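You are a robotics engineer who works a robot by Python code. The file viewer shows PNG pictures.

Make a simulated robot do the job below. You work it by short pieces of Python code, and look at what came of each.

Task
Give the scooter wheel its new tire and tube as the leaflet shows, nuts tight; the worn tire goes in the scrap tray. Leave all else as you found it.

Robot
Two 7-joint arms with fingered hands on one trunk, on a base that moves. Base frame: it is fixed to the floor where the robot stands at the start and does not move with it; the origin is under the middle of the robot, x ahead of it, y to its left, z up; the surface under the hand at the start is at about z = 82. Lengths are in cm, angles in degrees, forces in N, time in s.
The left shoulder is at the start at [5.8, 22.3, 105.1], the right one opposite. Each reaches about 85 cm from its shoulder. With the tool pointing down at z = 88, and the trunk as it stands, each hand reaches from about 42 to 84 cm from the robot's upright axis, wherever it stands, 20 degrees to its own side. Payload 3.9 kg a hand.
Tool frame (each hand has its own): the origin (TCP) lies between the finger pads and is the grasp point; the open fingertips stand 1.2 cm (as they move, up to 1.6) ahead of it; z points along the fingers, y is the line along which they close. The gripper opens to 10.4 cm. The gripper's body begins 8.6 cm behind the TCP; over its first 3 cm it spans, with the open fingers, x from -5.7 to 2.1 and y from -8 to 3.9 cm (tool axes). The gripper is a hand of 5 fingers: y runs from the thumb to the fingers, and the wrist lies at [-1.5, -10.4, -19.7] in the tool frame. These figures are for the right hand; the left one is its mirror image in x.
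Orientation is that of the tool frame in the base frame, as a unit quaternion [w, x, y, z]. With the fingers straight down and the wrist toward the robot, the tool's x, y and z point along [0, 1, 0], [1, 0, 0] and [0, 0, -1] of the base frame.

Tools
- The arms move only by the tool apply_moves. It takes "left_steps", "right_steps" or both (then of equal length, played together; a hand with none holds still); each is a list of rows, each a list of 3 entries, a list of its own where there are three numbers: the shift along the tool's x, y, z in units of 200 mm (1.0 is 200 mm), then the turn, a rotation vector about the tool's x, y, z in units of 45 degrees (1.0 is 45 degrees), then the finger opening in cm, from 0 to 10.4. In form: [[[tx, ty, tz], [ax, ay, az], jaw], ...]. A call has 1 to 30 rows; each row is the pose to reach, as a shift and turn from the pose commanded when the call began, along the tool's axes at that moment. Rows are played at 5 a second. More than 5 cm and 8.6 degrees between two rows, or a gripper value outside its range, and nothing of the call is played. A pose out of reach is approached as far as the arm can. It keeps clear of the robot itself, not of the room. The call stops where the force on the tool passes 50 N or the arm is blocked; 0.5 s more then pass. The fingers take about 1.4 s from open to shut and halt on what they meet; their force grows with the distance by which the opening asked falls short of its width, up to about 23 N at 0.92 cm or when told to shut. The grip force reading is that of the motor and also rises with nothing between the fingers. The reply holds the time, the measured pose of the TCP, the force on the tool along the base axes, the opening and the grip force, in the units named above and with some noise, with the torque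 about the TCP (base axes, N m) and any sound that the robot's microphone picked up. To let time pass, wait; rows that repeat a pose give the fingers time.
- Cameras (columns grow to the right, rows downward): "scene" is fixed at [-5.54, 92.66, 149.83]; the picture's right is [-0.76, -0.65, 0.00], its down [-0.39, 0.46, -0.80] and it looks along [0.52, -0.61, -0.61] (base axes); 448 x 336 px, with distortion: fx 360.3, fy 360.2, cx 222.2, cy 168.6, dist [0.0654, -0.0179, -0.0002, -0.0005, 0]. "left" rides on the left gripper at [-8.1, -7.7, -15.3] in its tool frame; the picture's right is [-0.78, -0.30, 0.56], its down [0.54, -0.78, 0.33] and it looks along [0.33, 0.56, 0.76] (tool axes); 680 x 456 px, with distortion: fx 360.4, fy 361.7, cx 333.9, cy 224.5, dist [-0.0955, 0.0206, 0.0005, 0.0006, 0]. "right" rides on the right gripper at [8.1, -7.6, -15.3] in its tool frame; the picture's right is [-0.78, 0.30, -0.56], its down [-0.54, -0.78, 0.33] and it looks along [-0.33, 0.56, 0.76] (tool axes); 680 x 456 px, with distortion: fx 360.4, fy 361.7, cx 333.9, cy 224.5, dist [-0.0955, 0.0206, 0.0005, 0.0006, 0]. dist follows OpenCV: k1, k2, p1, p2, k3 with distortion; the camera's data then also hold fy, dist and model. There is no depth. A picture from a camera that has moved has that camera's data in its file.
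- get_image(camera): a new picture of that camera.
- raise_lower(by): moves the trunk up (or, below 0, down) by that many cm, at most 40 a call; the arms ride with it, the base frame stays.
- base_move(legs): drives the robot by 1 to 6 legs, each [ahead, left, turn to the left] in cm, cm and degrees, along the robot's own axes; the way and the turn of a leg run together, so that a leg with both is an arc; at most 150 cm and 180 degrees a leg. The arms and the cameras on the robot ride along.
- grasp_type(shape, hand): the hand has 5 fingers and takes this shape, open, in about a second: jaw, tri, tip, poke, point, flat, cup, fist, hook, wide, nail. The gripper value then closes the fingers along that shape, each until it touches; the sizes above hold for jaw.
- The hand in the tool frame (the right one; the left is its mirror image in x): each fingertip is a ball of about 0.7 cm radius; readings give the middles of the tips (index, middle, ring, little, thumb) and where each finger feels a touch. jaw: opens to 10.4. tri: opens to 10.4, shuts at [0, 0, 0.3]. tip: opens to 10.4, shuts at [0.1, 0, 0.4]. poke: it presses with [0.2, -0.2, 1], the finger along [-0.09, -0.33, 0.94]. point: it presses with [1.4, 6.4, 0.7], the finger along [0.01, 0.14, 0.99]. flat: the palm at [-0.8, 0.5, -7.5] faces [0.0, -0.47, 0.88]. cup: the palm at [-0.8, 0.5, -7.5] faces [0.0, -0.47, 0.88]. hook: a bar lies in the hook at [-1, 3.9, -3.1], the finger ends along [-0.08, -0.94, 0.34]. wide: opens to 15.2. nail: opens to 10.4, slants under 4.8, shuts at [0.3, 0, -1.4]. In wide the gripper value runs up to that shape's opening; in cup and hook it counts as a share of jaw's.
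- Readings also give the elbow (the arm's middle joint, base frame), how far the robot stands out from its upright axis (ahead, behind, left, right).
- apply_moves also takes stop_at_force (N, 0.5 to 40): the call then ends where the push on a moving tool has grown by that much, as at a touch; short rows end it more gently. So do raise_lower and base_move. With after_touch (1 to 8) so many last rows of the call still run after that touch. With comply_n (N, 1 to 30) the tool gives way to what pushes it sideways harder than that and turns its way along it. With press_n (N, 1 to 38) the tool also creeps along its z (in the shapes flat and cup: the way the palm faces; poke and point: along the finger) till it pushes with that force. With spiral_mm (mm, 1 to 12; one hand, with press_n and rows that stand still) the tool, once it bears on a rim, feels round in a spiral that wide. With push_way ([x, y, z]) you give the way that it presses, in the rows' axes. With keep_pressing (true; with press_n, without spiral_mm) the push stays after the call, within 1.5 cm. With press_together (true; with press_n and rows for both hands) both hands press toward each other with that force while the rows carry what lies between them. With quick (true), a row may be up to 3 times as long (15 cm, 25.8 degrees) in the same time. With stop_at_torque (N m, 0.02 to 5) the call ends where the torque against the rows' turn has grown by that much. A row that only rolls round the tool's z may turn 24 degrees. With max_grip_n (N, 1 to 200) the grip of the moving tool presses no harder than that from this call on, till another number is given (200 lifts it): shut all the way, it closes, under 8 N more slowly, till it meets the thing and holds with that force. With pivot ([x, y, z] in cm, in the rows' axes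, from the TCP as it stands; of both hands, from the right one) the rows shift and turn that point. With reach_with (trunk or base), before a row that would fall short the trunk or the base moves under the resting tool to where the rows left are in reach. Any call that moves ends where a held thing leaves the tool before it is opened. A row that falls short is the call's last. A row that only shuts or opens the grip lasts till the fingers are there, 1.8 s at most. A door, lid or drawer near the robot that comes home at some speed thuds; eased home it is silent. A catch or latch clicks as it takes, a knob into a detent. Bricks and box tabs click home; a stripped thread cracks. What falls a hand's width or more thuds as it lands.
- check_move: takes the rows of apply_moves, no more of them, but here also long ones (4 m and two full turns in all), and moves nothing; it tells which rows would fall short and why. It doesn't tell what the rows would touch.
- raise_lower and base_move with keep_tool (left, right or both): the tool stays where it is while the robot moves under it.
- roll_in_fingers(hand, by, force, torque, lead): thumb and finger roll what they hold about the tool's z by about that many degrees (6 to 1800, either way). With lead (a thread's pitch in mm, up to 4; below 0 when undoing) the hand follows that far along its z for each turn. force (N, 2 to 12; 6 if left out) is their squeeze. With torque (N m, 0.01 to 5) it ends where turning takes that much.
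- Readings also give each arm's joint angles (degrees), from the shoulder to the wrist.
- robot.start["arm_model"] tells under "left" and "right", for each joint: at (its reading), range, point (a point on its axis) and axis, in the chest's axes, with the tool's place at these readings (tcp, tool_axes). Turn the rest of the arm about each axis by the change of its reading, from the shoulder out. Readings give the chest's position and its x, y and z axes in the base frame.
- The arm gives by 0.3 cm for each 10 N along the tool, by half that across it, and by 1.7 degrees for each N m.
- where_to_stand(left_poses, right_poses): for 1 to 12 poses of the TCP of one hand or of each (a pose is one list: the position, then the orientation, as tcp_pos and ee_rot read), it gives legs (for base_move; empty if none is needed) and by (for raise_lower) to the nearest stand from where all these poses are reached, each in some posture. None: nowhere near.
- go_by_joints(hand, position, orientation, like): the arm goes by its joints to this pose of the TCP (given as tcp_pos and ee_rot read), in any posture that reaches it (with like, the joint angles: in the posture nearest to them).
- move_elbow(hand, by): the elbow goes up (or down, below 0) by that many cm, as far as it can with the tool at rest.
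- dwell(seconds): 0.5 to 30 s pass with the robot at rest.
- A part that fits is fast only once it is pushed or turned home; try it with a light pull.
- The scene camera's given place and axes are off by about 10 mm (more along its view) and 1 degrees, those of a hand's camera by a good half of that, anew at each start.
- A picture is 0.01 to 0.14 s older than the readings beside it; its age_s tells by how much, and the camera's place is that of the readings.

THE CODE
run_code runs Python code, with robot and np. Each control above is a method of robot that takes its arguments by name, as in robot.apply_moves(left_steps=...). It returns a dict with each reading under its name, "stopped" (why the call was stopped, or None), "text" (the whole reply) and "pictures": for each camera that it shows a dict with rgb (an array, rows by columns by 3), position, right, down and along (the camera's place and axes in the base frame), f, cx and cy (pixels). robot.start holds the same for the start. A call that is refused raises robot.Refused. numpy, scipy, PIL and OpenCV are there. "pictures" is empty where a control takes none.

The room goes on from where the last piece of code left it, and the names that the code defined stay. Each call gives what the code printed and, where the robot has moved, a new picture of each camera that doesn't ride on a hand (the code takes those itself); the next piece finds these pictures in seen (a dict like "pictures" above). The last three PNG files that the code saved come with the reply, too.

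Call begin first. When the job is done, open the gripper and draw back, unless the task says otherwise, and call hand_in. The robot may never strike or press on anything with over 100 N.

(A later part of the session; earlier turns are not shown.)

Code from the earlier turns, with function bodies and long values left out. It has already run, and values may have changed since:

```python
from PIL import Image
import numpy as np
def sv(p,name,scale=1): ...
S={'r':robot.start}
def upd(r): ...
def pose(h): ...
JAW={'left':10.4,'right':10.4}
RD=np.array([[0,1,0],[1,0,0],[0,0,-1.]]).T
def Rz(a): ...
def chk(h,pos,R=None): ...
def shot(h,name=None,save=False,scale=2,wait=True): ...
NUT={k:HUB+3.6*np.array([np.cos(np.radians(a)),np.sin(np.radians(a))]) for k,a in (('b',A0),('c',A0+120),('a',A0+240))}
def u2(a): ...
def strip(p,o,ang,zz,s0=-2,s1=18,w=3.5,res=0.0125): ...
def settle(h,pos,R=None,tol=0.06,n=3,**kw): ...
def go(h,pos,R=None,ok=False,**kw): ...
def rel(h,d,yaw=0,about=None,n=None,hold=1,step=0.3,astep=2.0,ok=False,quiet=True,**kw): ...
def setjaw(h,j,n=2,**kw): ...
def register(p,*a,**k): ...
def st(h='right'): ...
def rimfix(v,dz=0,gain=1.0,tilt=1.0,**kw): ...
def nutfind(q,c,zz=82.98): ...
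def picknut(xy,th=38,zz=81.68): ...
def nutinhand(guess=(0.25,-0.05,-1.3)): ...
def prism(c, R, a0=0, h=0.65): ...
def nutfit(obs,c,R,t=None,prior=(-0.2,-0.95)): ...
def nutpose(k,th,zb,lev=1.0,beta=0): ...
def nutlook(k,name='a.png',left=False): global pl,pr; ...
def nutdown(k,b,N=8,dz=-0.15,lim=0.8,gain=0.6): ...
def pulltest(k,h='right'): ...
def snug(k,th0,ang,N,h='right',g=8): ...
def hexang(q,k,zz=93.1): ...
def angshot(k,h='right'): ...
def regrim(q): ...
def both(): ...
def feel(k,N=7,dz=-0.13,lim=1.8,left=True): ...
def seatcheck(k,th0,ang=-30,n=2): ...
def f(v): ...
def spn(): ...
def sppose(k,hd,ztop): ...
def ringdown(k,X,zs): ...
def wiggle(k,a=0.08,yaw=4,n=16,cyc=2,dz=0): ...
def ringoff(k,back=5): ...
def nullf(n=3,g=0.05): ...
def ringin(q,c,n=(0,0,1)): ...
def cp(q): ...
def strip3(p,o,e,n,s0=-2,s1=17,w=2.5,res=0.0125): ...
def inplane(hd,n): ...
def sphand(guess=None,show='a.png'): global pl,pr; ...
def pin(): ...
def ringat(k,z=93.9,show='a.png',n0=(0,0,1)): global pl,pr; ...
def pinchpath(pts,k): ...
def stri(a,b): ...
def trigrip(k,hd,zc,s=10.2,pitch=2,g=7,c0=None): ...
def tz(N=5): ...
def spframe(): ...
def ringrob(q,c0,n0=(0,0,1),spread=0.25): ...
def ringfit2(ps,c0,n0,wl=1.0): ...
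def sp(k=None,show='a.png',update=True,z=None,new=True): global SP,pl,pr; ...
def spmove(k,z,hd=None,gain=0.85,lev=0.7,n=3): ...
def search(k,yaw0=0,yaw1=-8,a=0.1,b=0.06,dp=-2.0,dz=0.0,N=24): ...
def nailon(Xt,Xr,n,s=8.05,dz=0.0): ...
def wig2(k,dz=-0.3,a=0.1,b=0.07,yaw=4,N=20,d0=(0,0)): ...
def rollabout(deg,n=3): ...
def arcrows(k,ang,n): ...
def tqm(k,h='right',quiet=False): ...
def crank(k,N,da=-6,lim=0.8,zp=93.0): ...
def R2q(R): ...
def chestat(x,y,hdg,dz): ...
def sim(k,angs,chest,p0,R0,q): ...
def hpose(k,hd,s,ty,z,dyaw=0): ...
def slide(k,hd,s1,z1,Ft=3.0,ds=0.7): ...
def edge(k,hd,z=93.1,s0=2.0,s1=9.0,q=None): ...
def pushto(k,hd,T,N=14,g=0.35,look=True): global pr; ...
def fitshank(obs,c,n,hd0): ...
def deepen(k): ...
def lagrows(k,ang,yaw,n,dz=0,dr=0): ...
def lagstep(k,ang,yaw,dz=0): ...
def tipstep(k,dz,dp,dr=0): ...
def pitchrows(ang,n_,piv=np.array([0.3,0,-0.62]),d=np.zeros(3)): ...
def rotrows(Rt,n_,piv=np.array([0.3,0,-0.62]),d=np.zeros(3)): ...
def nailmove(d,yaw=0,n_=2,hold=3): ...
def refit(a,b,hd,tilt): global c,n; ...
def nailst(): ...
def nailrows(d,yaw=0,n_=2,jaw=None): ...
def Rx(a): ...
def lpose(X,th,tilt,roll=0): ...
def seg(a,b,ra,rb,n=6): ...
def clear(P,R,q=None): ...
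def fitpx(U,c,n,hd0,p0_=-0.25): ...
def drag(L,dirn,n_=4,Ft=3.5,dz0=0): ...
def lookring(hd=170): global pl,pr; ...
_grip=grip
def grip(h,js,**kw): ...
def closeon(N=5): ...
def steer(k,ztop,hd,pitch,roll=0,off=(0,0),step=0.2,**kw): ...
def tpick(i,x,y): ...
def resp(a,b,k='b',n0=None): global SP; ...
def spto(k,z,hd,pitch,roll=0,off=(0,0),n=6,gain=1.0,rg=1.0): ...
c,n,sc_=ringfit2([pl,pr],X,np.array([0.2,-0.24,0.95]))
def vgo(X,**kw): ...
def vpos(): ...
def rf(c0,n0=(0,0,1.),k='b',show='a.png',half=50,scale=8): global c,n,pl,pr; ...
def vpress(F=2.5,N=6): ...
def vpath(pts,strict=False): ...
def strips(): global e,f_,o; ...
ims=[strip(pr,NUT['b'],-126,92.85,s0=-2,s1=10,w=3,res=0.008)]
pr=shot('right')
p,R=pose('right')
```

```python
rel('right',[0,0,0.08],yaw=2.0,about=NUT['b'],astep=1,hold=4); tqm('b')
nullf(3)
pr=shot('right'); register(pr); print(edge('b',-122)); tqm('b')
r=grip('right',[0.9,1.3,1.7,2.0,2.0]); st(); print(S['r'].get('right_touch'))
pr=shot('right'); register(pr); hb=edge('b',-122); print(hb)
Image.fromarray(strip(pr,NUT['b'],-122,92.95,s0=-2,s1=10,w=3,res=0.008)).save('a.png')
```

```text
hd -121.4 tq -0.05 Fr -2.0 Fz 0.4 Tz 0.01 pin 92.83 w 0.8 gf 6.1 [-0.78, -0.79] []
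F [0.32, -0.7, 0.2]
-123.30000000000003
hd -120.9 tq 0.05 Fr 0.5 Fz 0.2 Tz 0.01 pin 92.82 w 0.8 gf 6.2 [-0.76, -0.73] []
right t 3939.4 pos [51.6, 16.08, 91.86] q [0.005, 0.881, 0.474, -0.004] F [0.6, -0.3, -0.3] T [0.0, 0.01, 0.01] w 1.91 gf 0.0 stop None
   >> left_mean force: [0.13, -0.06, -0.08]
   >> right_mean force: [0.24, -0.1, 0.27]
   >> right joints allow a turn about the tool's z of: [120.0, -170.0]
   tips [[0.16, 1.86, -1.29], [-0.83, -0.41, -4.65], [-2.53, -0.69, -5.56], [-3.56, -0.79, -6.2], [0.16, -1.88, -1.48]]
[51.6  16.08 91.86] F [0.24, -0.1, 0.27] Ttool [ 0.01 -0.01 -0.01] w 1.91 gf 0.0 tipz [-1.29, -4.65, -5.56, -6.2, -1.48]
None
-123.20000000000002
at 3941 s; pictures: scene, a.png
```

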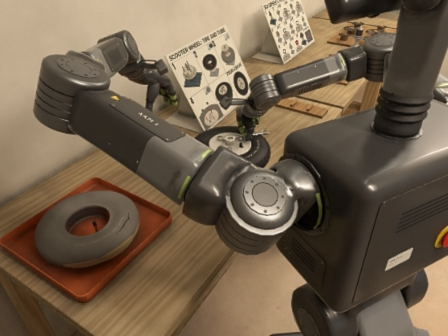

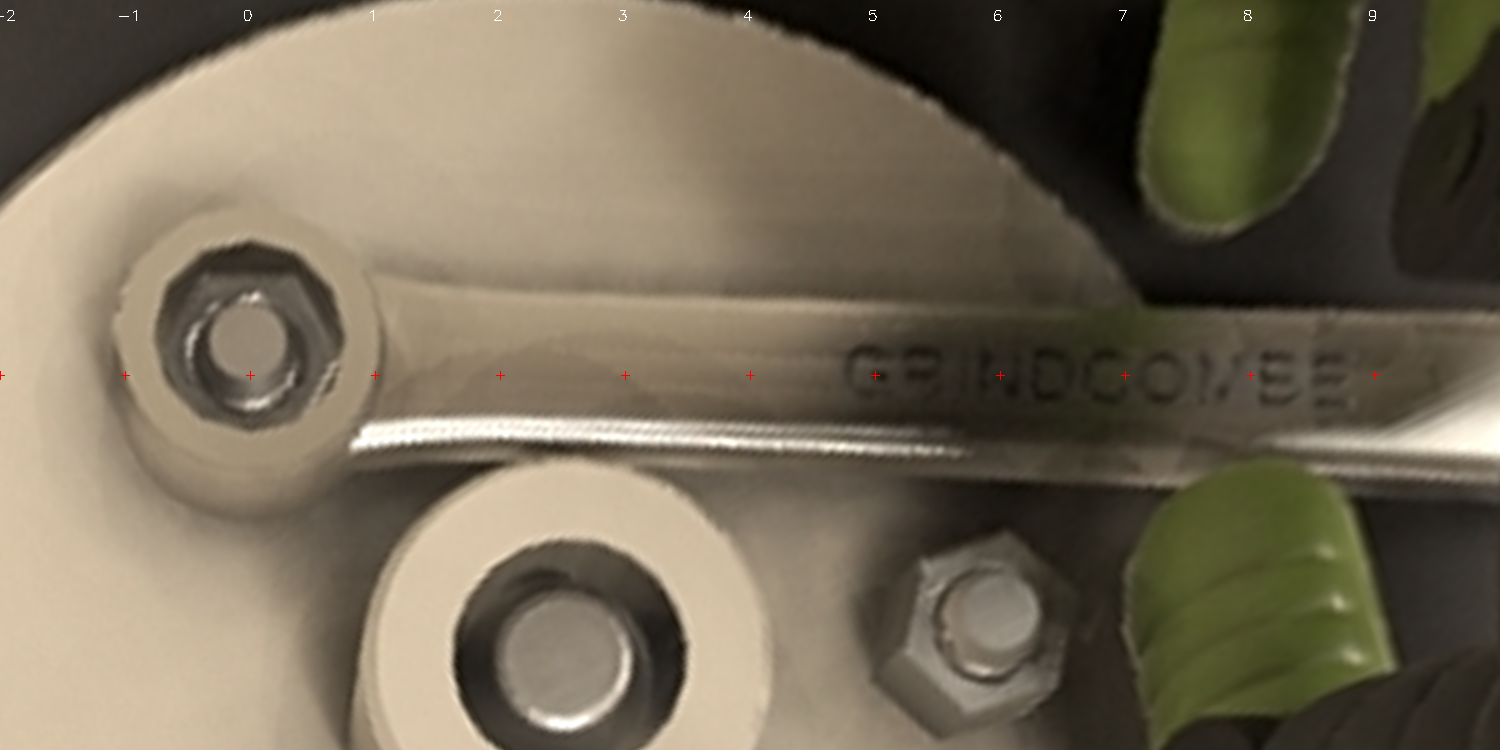

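```python
rel('right',np.r_[-0.2*u2(-32)+0.08*u2(-122),0],n=2,hold=2)
for i in range(7):
    if S['r']['right_mean force'][2]>2.8: break
    rel('right',[0,0,-0.08],n=1,hold=3)
st(); print(S['r'].get('right_touch'))
closeon(); tqm('b')
```

```text
[51.43 16.   91.58] F [-0.12, 0.65, 4.25] Ttool [ 0.08  0.01 -0.  ] w 1.99 gf 0.1 tipz [-1.25, -4.65, -5.56, -6.2, -1.51]
None
right t 3951.6 pos [51.42, 15.79, 91.61] q [0.005, 0.882, 0.472, -0.003] F [-2.6, -2.5, 7.5] T [0.01, -0.05, -0.03] w 1.05 gf 0.0 stop None
   >> left_mean force: [-0.16, -0.2, -0.03]
   >> right_mean force: [-1.38, -2.28, 5.64]
   >> right joints allow a turn about the tool's z of: [120.0, -170.0]
   tips [[0.31, 1.38, -1.3], [-0.83, -0.41, -4.65], [-2.53, -0.69, -5.56], [-3.56, -0.79, -6.2], [0.31, -1.03, -1.48]]
[51.46 15.65 91.6 ] F [0.71, -5.23, 5.08] Ttool [ 0.02 -0.08  0.1 ] w 0.85 gf 5.0 tipz [-1.38, -5.11, -6.06, -6.41, -1.58]
None
Traceback (most recent call last):
  File "code388", line 6, in <module>
    closeon(); tqm('b')
    ~~~~~~~^^
  File "code332", line 6, in closeon
    if not (tc and tc[0] and tc[4] and 0.8<r['right_gripper_width']<1.35): raise Stop('grip not as expected')
                                                                           ^^^^^^^^^^^^^^^^^^^^^^^^^^^^^^^^^^
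Stop: grip not as expected
at 3953 s; pictures: scene
```

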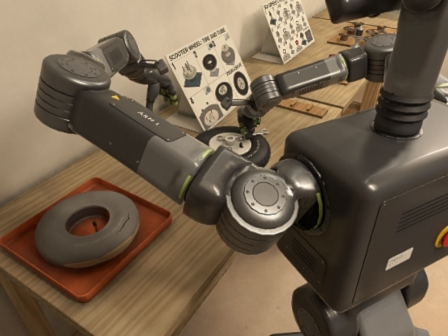

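```python
pr=shot('right'); register(pr); hb=edge('b',-122); print(hb); st(); print(S['r'].get('right_touch'),S['r']['right_fingertips']); print(S['r']['text'][-900:])
Image.fromarray(strip(pr,NUT['b'],-122,92.95,s0=-2,s1=11,w=3,res=0.008)).save('a.png')
```

```text
-127.30000000000001
[51.8  16.12 91.68] F [3.77, 0.2, 4.27] Ttool [ 0.01 -0.04  0.31] w 0.19 gf 4.8 tipz [-1.45, -5.72, -6.41, -6.9, -1.76]
None [[0.39, 0.68, -1.45], [-0.83, -0.3, -5.72], [-2.48, -0.53, -6.41], [-3.83, -0.66, -6.9], [0.23, -0.56, -1.76]]
8, 5.86, 0.0], [4.31, 5.78, -1.92], [0.04, -5.9, 0.2]]
left_joint angles: [-63.4, 145.3, 60.2, 72.2, 133.2, -49.4, -34.5]
left_elbow: [45.06, 69.08, 127.05]
right_tcp_pos: [51.8, 16.12, 91.68]
right_ee_rot: [0.003, 0.882, 0.47, -0.003]
right_wrist_force: [4.6, 1.2, 3.0]
right_mean force: [3.77, 0.2, 4.27]
right_wrist_torque: [-0.03, 0.03, -0.31]
right_gripper_width: 0.19
right_gripper_force: 4.8
right_shape: nail
right_fingertips: [[0.39, 0.68, -1.45], [-0.83, -0.3, -5.72], [-2.48, -0.53, -6.41], [-3.83, -0.66, -6.9], [0.23, -0.56, -1.76]]
right_joint angles: [97.0, 24.5, -105.2, 99.1, 53.6, -77.2, 95.3]
right_elbow: [22.34, -1.3, 118.64]
trunk travel left (down, up): [-28.4, 10.8]
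robot x, y, heading: [4.35, 42.88, -21.5]
stands out: [67.6, 37.6, 47.5, 40.8]
chest position: [2.99, 43.26, 116.99]
chest axes: [[0.9295, -0.3659, -0.0458], [0.3662, 0.9305, -0.001], [0.043, -0.0159, 0.9989]]
at 3956 s; pictures: scene, a.png
```

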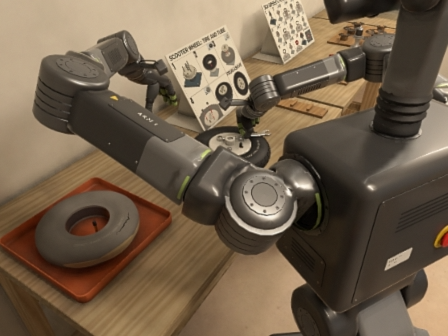

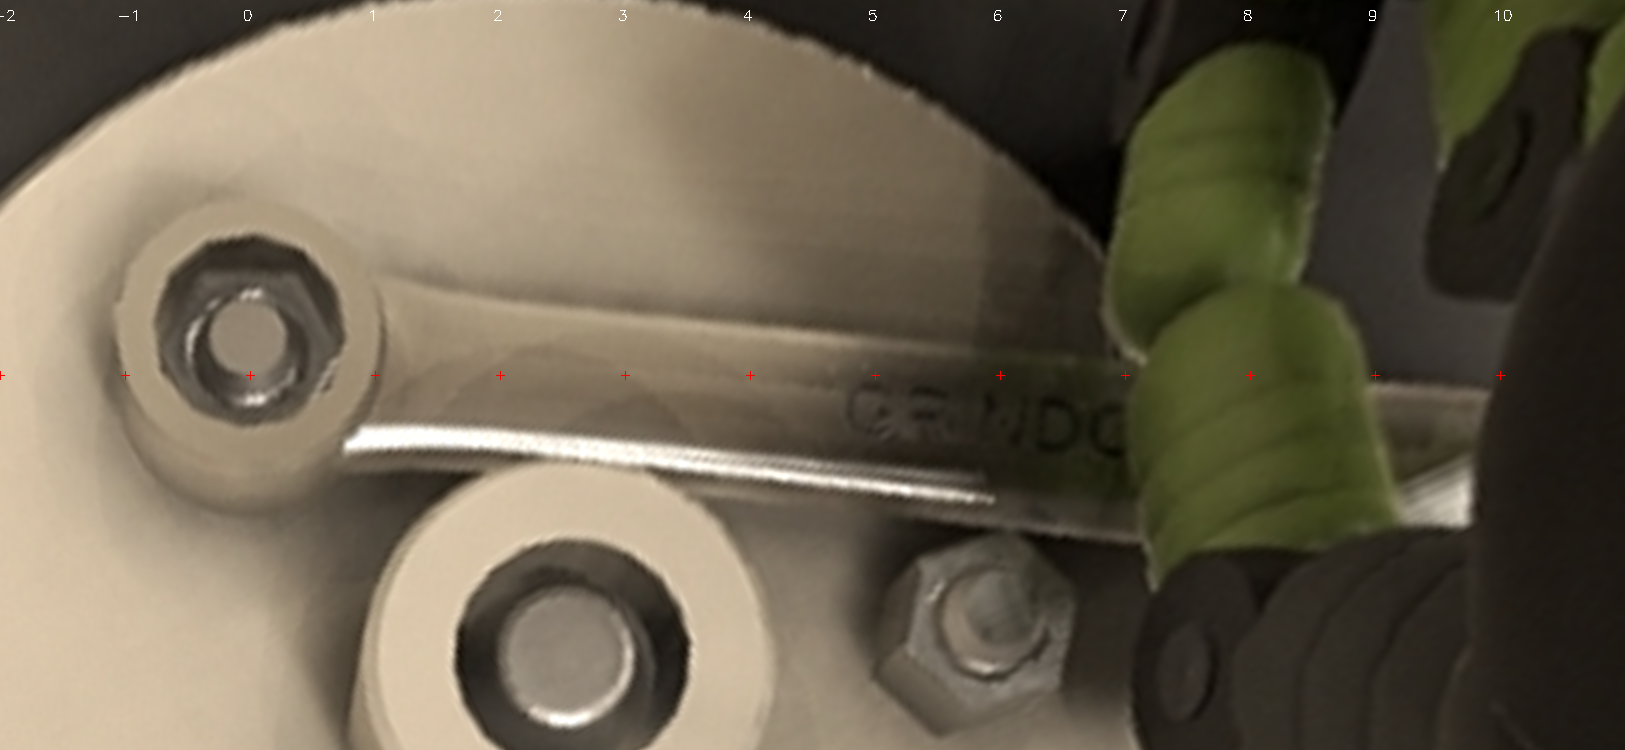

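```python
rel('right',[0,0,0.8],step=0.15,hold=3); st(); print(S['r'].get('right_touch'))
r=grip('right',[1.0,1.8,2.4,2.4,2.4]); st()
pl,pr=both(); hb=edge('b',-124); print(hb)
Image.fromarray(strip(pr,NUT['b'],-122,92.95,s0=-2,s1=11,w=3,res=0.008)).save('a.png'); sv(pl,'b.png',2)
```

```text
[51.53 16.06 92.24] F [1.54, 0.78, -2.52] Ttool [-0.05 -0.08  0.03] w 0.0 gf 5.2 tipz [-1.31, -5.61, -6.41, -6.84, -1.62]
[[0.14, 0.1, -0.98], None, None, None, [0.44, -0.39, -0.92]]
right t 3962.3 pos [51.44, 16.09, 92.32] q [0.005, 0.881, 0.473, -0.003] F [0.1, 0.3, 0.7] T [-0.02, -0.02, 0.03] w 2.34 gf 0.1 stop None
   >> left_mean force: [-0.07, -0.26, -0.01]
   >> right_mean force: [1.84, -0.32, -1.24]
   >> right joints allow a turn about the tool's z of: [120.0, -170.0]
   tips [[0.24, 1.99, -1.36], [-0.8, -0.36, -4.67], [-2.48, -0.76, -5.59], [-3.59, -0.8, -6.23], [0.23, -2.03, -1.57]]
[51.44 16.09 92.32] F [1.84, -0.32, -1.24] Ttool [-0.03 -0.01 -0.03] w 2.34 gf 0.1 tipz [-1.36, -4.67, -5.59, -6.23, -1.57]
-127.30000000000001
at 3964 s; pictures: scene, a.png, b.png
```

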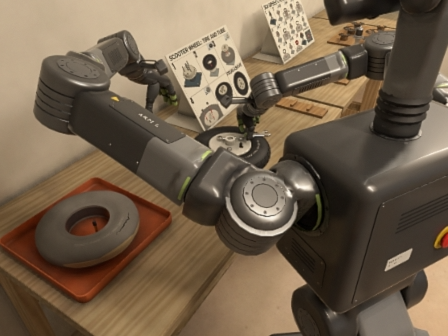

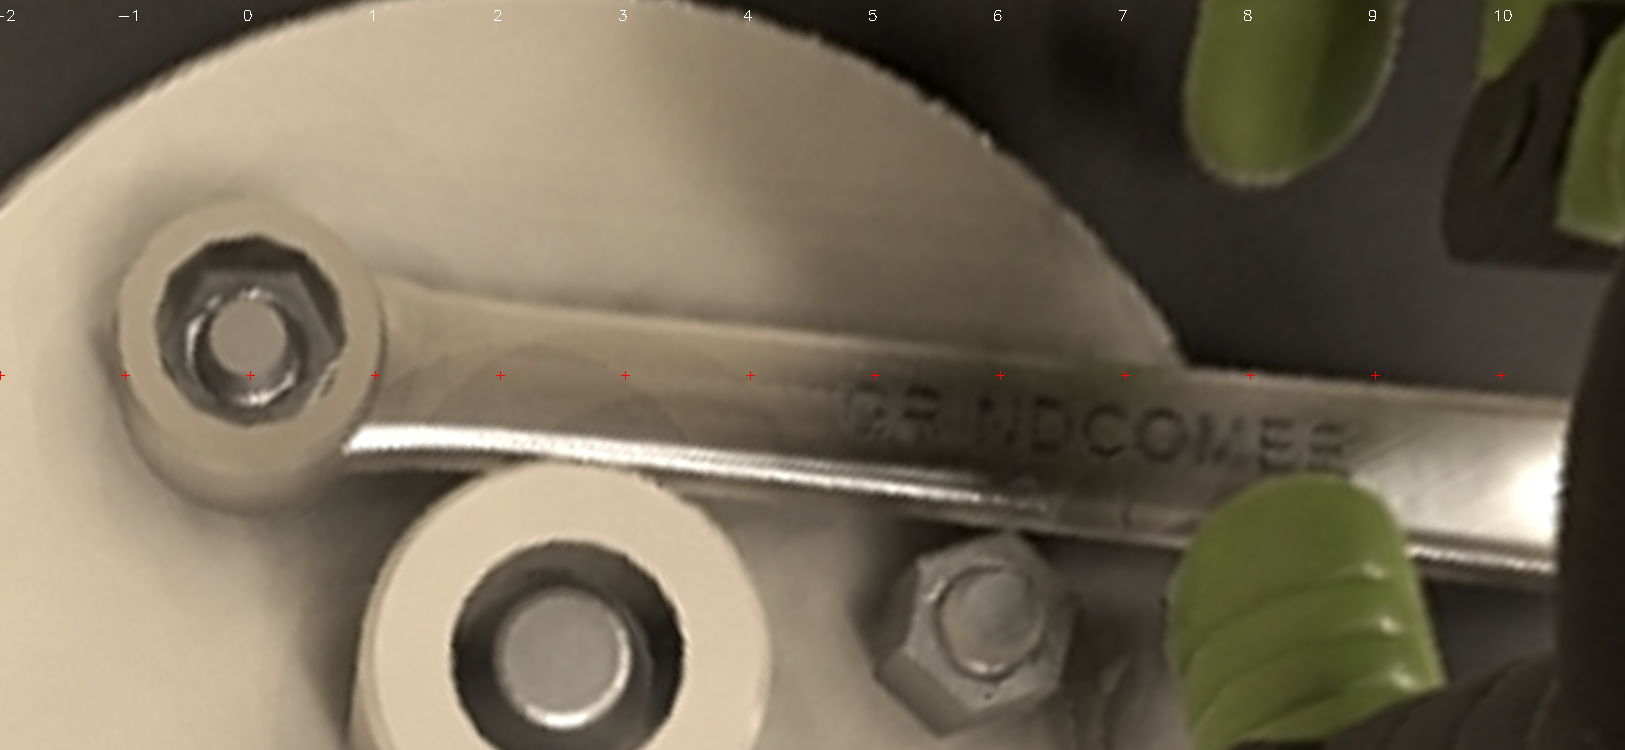

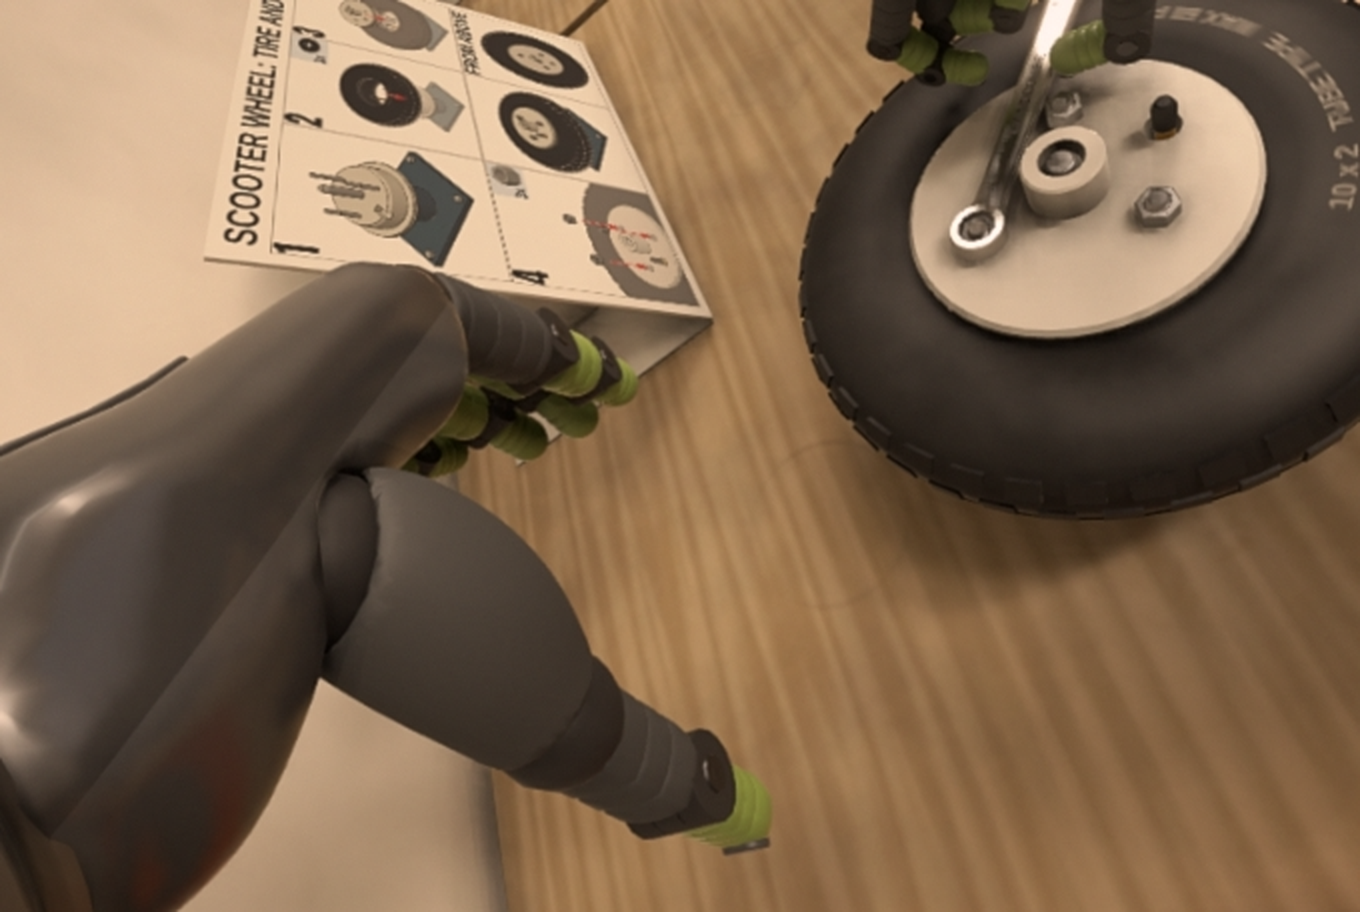

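```python
print(pl['position'],pose('left')[0])
rel('right',[0,0,5.5],step=0.6,hold=1)
go('left',[67,43,107],None,step=1.5,quiet=True,hold=1)
r=upd(robot.grasp_type(shape='tip',hand='right')); JAW['right']=10.4; setjaw('right',3.0,n=4); print(S['r']['right_fingertips'])
RR=Rz(-148+90)@RD
chk('right',np.r_[NUT['b'],96.0],RR)
go('right',np.r_[NUT['b'],97.5],RR,step=1,astep=4,quiet=True,hold=1)
go('right',np.r_[NUT['b'],95.2],RR,step=0.6,quiet=True,hold=2,stop_at_force=2); settle('right',np.r_[NUT['b'],95.2],RR,tol=0.08,n=2); st()
pl,pr=both(); sv(pr,'a.png',2); sv(pl,'b.png',2); print(pr.get('reg'))
```

```text
[ 56.596  42.017 118.278] [ 66.08  35.92 103.98]
[[-0.04, 2.08, 0.45], [-0.82, -0.41, -4.67], [-2.54, -0.68, -5.55], [-3.59, -0.8, -6.23], [-0.02, -2.25, 0.32]]
every row is in reach
right fingertips at the last pose, as now bent (base frame): [[56.9, 21.0, 95.7], [54.9, 22.7, 100.9], [53.3, 22.1, 101.6], [52.3, 21.6, 102.3], [54.6, 24.8, 95.9]]
[55.83 22.77 95.09] F [-0.1, -0.6, 0.3] Ttool [ 0.01  0.01 -0.01] w 3.2 gf 0.0 tipz [0.36, -4.67, -5.55, -6.23, 0.32]
None
at 3985 s; pictures: scene, a.png, b.png
```

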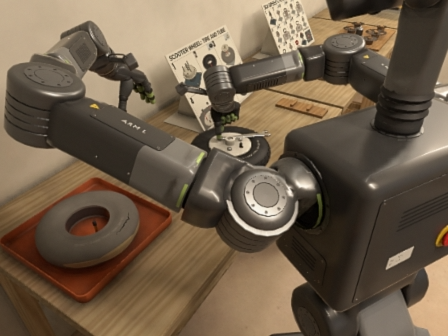

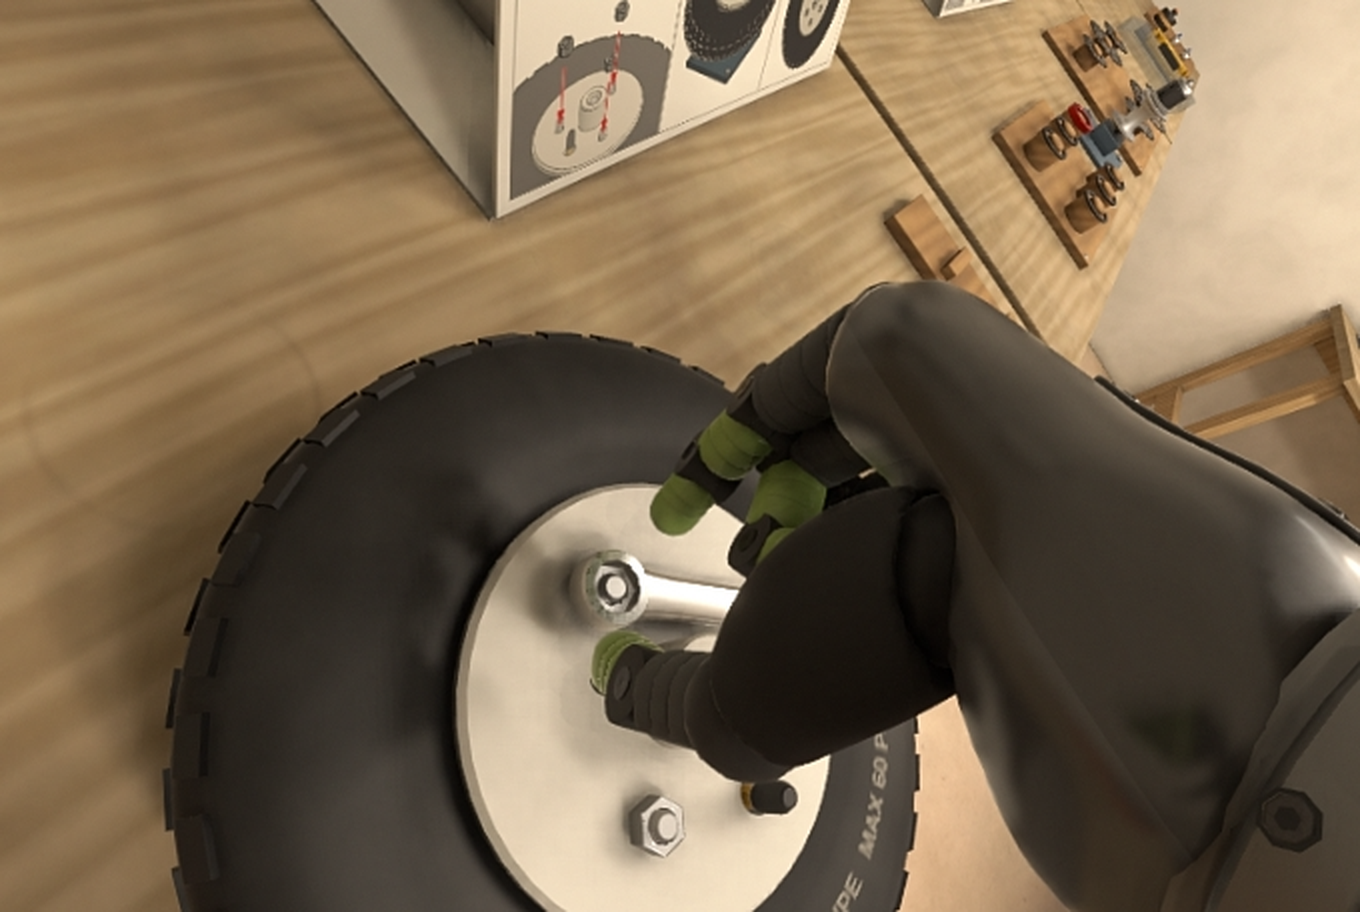

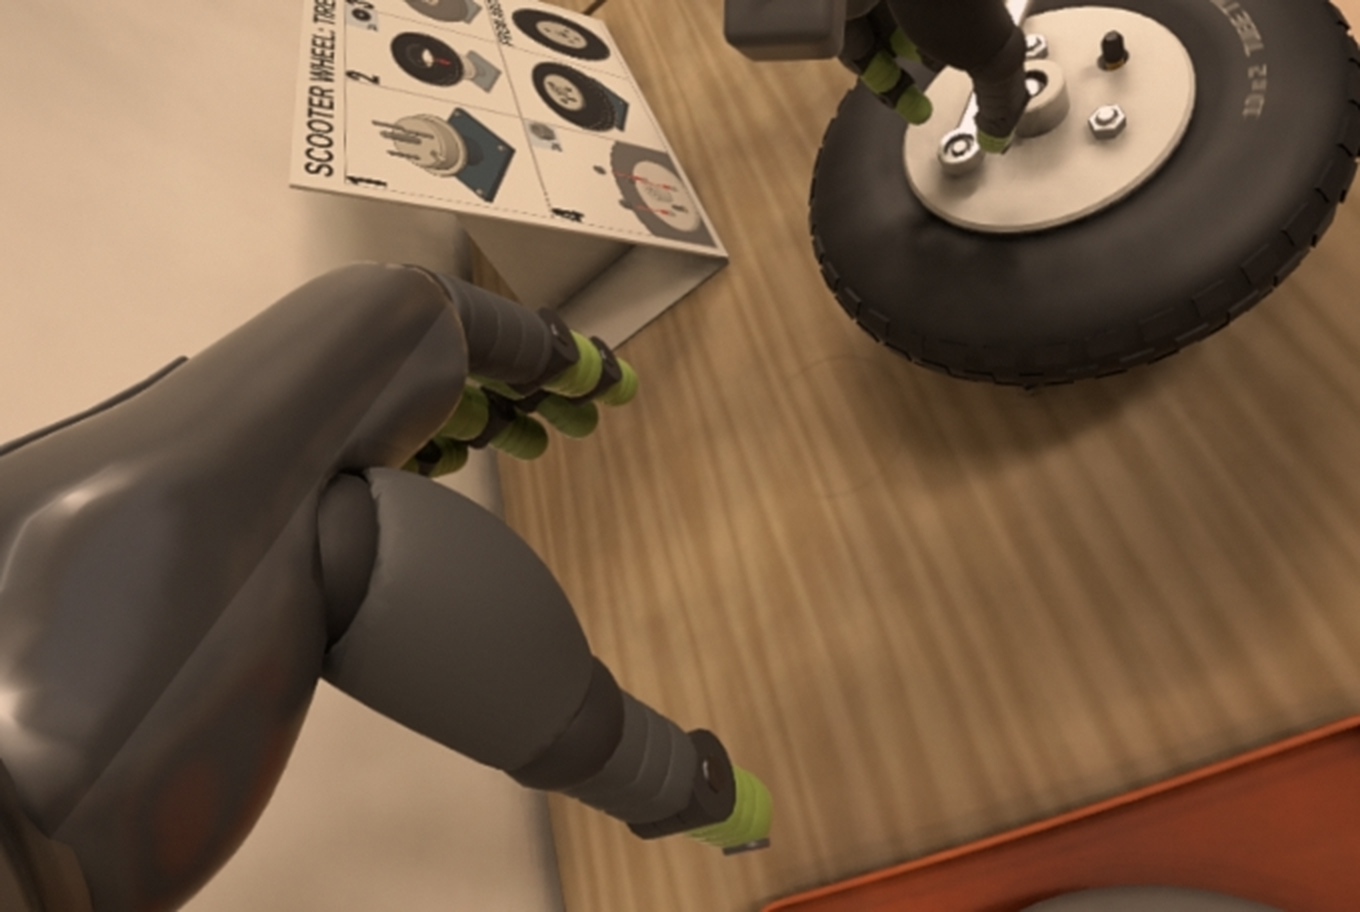

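```python
P=np.r_[NUT['b'],93.95]-RR@np.array([0.03,-0.08,0])
go('right',P,RR,step=0.3,quiet=True,hold=2,stop_at_force=2); settle('right',P,RR,tol=0.06,n=2); st()
r=rel('right',[0,0,-0.7],step=0.07,hold=0,stop_at_force=1.5,ok=True); r=upd(robot.dwell(seconds=0.5)); st(); print(r.get('right_touch'))
rel('right',[0,0,0.06],n=1,hold=3); st()
r=_grip('right',[2.4,0,0,0],max_grip_n=6); r=upd(robot.dwell(seconds=0.6)); st(); print(r.get('right_touch'))
USEL=True
def rf2(c0,n0=(0,0,1.)):
    rf(c0,n0,half=60,scale=7)
rf2(np.r_[NUT['b'],93.45])
```

```text
[55.9  22.74 93.89] F [0.3, -0.6, -0.1] Ttool [0.04 0.01 0.  ] w 3.2 gf 0.0 tipz [0.36, -4.67, -5.55, -6.23, 0.32]
[55.97 22.75 93.52] F [-1.29, -0.54, 8.49] Ttool [0.1  0.01 0.  ] w 3.22 gf 0.1 tipz [0.32, -4.67, -5.55, -6.2, 0.32]
None
[55.97 22.75 93.52] F [-1.65, -0.96, 8.67] Ttool [-0.06  0.03  0.07] w 3.22 gf 0.1 tipz [0.32, -4.67, -5.55, -6.2, 0.32]
right t 4005.3 pos [55.97, 22.75, 93.52] q [0.002, 0.962, 0.275, 0.005] F [-2.2, -0.6, 9.5] T [-0.01, 0.01, -0.06] w 3.22 gf 0.0 stop None
   >> left_mean force: [-0.07, 0.02, 0.03]
   >> right_mean force: [-1.66, -0.91, 7.86]
   >> right joints allow a turn about the tool's z of: [60.0, -160.0]
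   tips [[0.0, 2.22, 0.32], [-0.82, -0.41, -4.67], [-2.54, -0.68, -5.55], [-3.75, -0.86, -6.2], [-0.02, -2.25, 0.32]]
[55.97 22.75 93.52] F [-1.93, -1.02, 7.86] Ttool [0.06 0.   0.01] w 3.22 gf 0.1 tipz [0.32, -4.67, -5.55, -6.2, 0.32]
None
bottom off ax -0.17 lat 0.14 z 93.63 pitch 2.6 roll -0.2 sc 22.8 V [56.   22.88 92.58] F [-1.27, -0.93, 8.1] None
at 4008 s; pictures: scene, a.png
```

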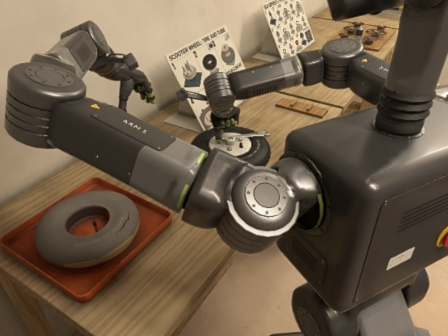

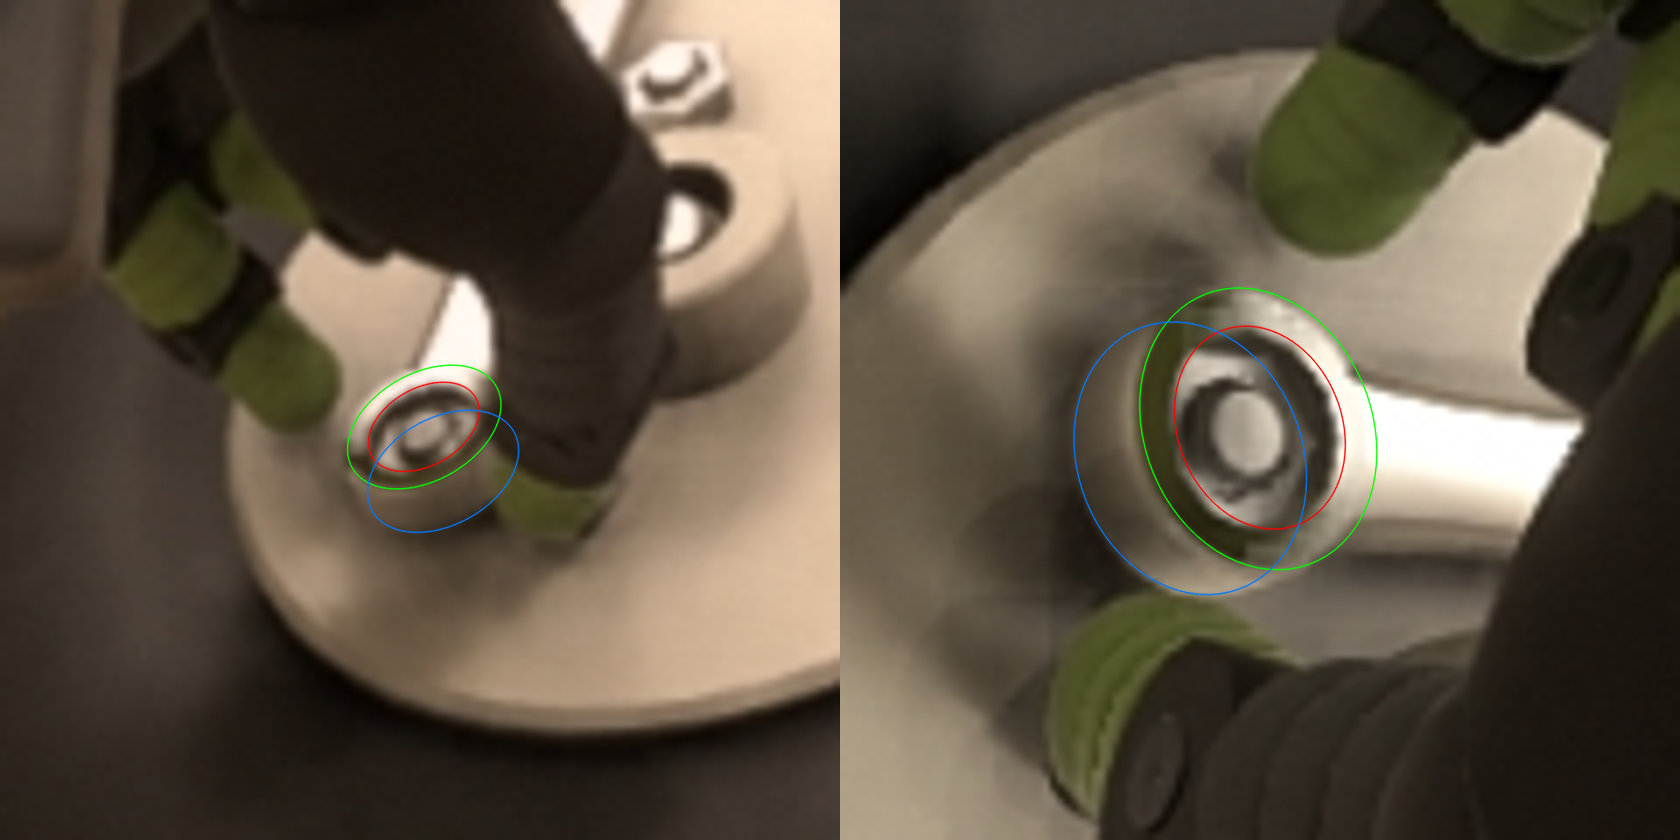

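```python
for i in range(6):
    if S['r']['right_mean force'][2]<1.0: break
    rel('right',[0,0,np.clip(S['r']['right_mean force'][2]*0.025,0.05,0.15)],n=1,hold=3); st()
r=_grip('right',[0,0,0,0],max_grip_n=6); r=upd(robot.dwell(seconds=0.6)); st(); print(r.get('right_touch'))
rf2(np.r_[NUT['b'],93.45])
```

```text
[55.79 22.74 93.69] F [-1.19, -0.97, 5.75] Ttool [-0.03 -0.01  0.04] w 3.18 gf 0.0 tipz [0.32, -4.67, -5.55, -6.2, 0.32]
[55.81 22.73 93.69] F [-1.04, -0.95, 4.66] Ttool [-0.07 -0.06  0.01] w 3.19 gf 0.0 tipz [0.32, -4.67, -5.55, -6.2, 0.32]
[55.81 22.78 93.71] F [-0.93, -0.59, 1.85] Ttool [ 0.    0.01 -0.01] w 3.18 gf 0.0 tipz [0.32, -4.67, -5.55, -6.2, 0.32]
[55.88 22.62 93.72] F [0.15, -0.06, -0.08] Ttool [-0.01 -0.01 -0.01] w 3.12 gf 0.1 tipz [0.32, -4.67, -5.55, -6.2, 0.32]
right t 4015.7 pos [55.88, 22.61, 93.71] q [0.001, 0.962, 0.274, 0.003] F [0.5, -0.4, 0.4] T [-0.01, 0.01, 0.01] w 3.12 gf 0.0 stop None
   >> left_mean force: [-0.17, 0.01, 0.02]
   >> right_mean force: [0.15, 0.24, 0.07]
   >> right joints allow a turn about the tool's z of: [60.0, -160.0]
   tips [[0.0, 2.22, 0.32], [-0.82, -0.41, -4.67], [-2.54, -0.68, -5.55], [-3.75, -0.86, -6.2], [-0.02, -2.25, 0.32]]
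[55.88 22.61 93.71] F [0.12, -0.07, -0.1] Ttool [-0.02 -0.01  0.02] w 3.12 gf 0.0 tipz [0.32, -4.67, -5.55, -6.2, 0.32]
None
bottom off ax 0.09 lat 0.02 z 93.37 pitch 0.9 roll 0.8 sc 23.1 V [55.91 22.74 92.77] F [-0.46, -0.11, 0.04] None
at 4019 s; pictures: scene, a.png
```

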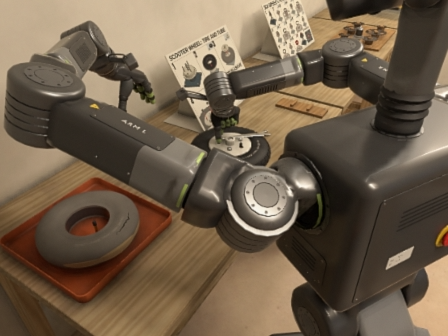

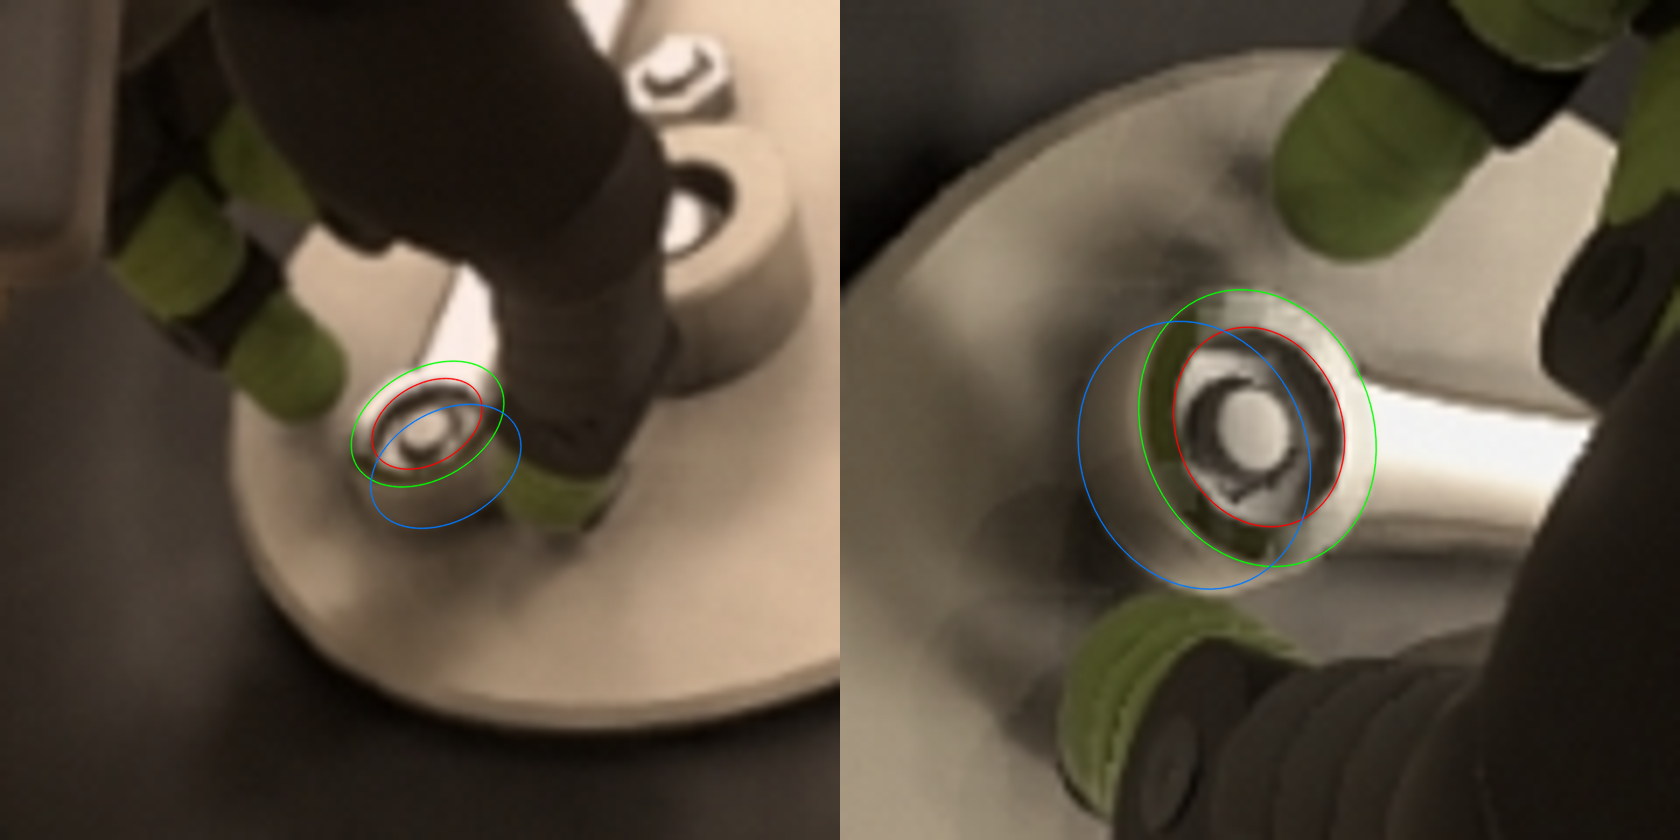

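```python
r=_grip('right',[3.6,3.6,3.0,2.5],max_grip_n=6); st()
r=_grip('right',[0,0,0,0],max_grip_n=6); r=upd(robot.dwell(seconds=0.6)); st(); print(r.get('right_touch'))
rf2(np.r_[NUT['b'],93.45])
```

```text
right t 4022.9 pos [55.87, 22.64, 93.72] q [0.001, 0.961, 0.275, 0.004] F [0.0, 0.5, 0.6] T [0.05, -0.03, 0.02] w 2.5 gf 0.1 stop None
   >> left_mean force: [-0.03, -0.25, 0.07]
   >> right_mean force: [-0.2, 0.03, 0.0]
   >> right joints allow a turn about the tool's z of: [60.0, -160.0]
   tips [[0.02, 1.65, 0.24], [-0.91, -0.43, -4.9], [-2.49, -0.71, -5.84], [-3.58, -0.82, -6.39], [-0.01, -1.84, 0.15]]
[55.87 22.64 93.72] F [-0.2, 0.03, 0.0] Ttool [ 0.03  0.05 -0.02] w 2.5 gf 0.1 tipz [0.24, -4.9, -5.84, -6.39, 0.15]
right t 4025.1 pos [55.88, 22.64, 93.74] q [0.001, 0.961, 0.275, 0.004] F [0.6, 0.4, 0.6] T [0.02, 0.01, 0.03] w 1.5 gf 5.7 stop None
   >> left_mean force: [0.05, 0.07, 0.05]
   >> right_mean force: [-0.01, 0.12, 0.37]
   >> right_touch: [[-0.08, 1.04, 0.45], -, -, -, [0.1, -1.1, 0.38]]
   >> right joints allow a turn about the tool's z of: [60.0, -160.0]
   tips [[0.01, 1.54, 0.43], [-0.91, -0.43, -5.56], [-2.39, -0.77, -6.31], [-3.56, -0.67, -6.89], [-0.1, -1.54, 0.35]]
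[55.87 22.63 93.71] F [-0.53, 0.82, 0.11] Ttool [ 0.01 -0.02 -0.03] w 1.65 gf 5.5 tipz [0.43, -5.86, -6.46, -7.12, 0.35]
[[-0.08, 1.04, 0.38], None, None, None, [0.24, -1.1, 0.42]]
bottom off ax 0.01 lat 0.02 z 93.46 pitch 2.5 roll 2.6 sc 20.3 V [55.91 22.76 92.78] F [-0.02, 0.71, 0.51] [[-0.15, 1.0, 0.42], None, None, None, [0.24, -1.14, 0.36]]
at 4028 s; pictures: scene, a.png
```

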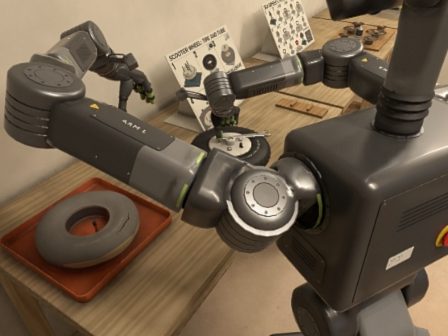

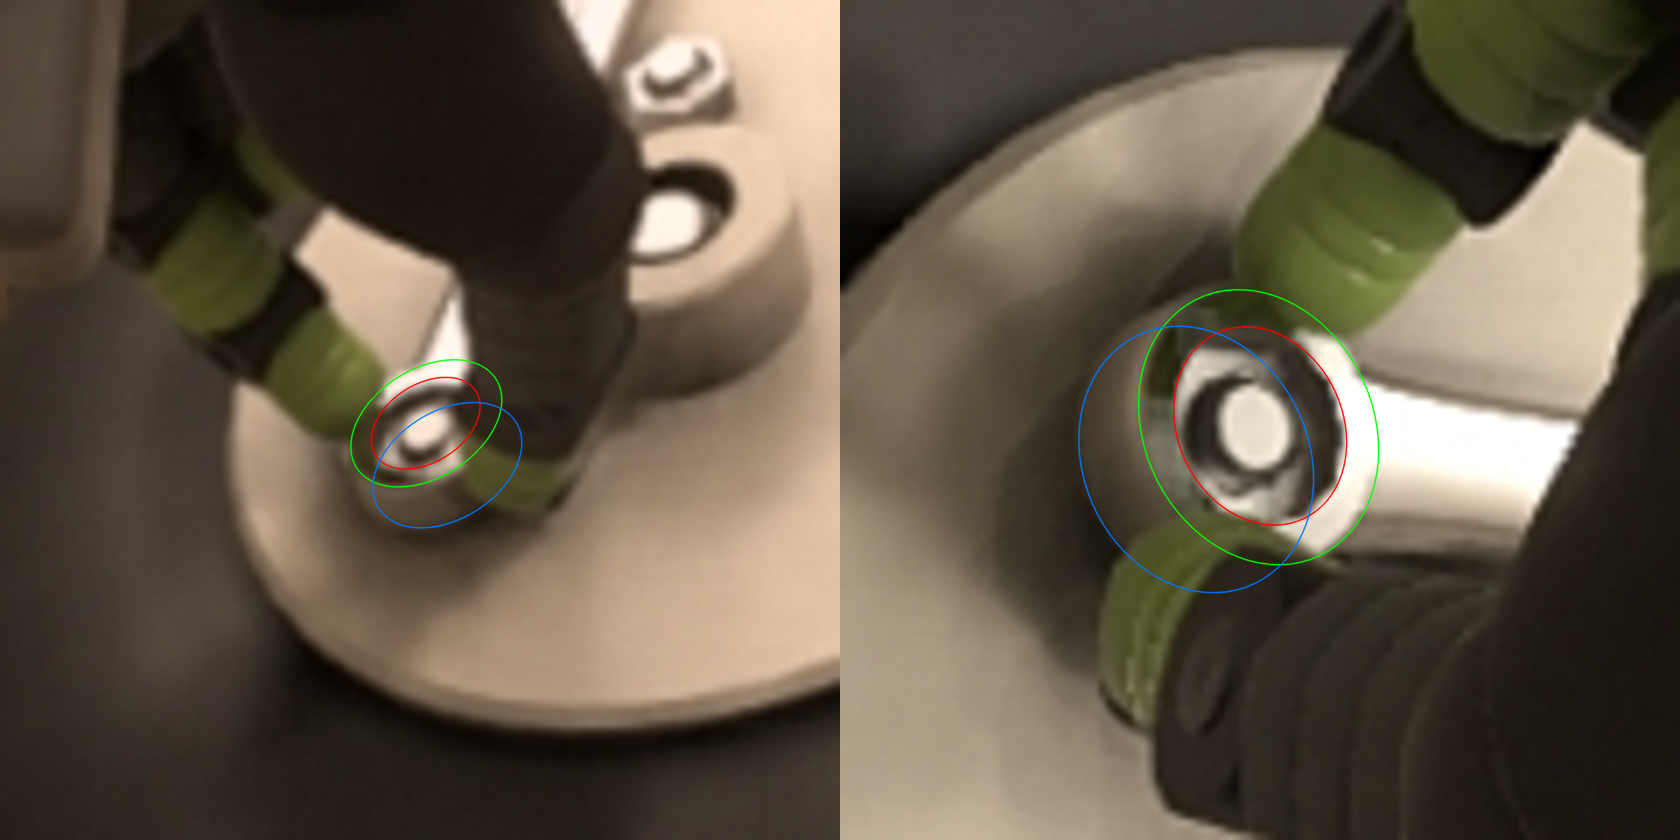

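```python
def tt():
    r=S['r']; print(pose('right')[0].round(2),r['right_mean force'],'w',r['right_gripper_width'],r.get('right_touch') and [r['right_touch'][i] for i in (0,4)])
pc=pose('right')[0][:2]
rel('right',[0,0,0.05],yaw=4,about=pc,n=3,hold=3); tt()
for i in range(4):
    F=np.array(S['r']['right_mean force'])
    rel('right',np.r_[np.clip(F[:2]*0.03,-.05,.05),0.22],yaw=(1,-1,1,0)[i],about=pc,n=3,hold=3); tt()
    if S['r']['right_mean force'][2]<-3: break
rf2(np.r_[NUT['b'],94.25])
```

```text
[55.88 22.59 93.75] [-1.52, 0.67, 0.32] w 1.56 [[-0.14, 0.96, 0.29], [0.22, -1.14, 0.47]]
[55.88 22.7  94.24] [-0.02, -1.02, 3.28] w 1.22 [[0.0, 0.93, 0.99], [0.19, -1.04, 0.89]]
[55.88 22.7  94.25] [0.74, -1.04, 1.18] w 1.28 [[-0.08, 0.86, 1.0], [0.23, -1.08, 0.9]]
[55.92 22.67 94.27] [-0.32, -1.1, -0.45] w 1.26 [[-0.04, 1.01, 0.99], [0.24, -1.16, 0.94]]
right t 4038.3 pos [55.97, 22.81, 94.46] q [0.001, 0.949, 0.315, 0.003] F [-0.5, -0.4, 0.2] T [-0.03, 0.02, 0.02] w 0.98 gf 5.8 stop stopped in row 3 (right hand): the held thing left the tool; the commanded pose is now the measured one
   >> right joints allow a turn about the tool's z of: [70.0, -160.0]
   >> stopped in row 3 (right hand): the held thing left the tool; the commanded pose is now the measured one
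Traceback (most recent call last):
  File "code395", line 7, in <module>
    rel('right',np.r_[np.clip(F[:2]*0.03,-.05,.05),0.22],yaw=(1,-1,1,0)[i],about=pc,n=3,hold=3); tt()
    ~~~^^^^^^^^^^^^^^^^^^^^^^^^^^^^^^^^^^^^^^^^^^^^^^^^^^^^^^^^^^^^^^^^^^^^^^^^^^^^^^^^^^^^^^^^
  File "code52", line 14, in rel
    if r['stopped'] and not ok: raise Stop(r['stopped'])
                                ^^^^^^^^^^^^^^^^^^^^^^^^
Stop: stopped in row 3 (right hand): the held thing left the tool; the commanded pose is now the measured one
at 4039 s; pictures: scene
```

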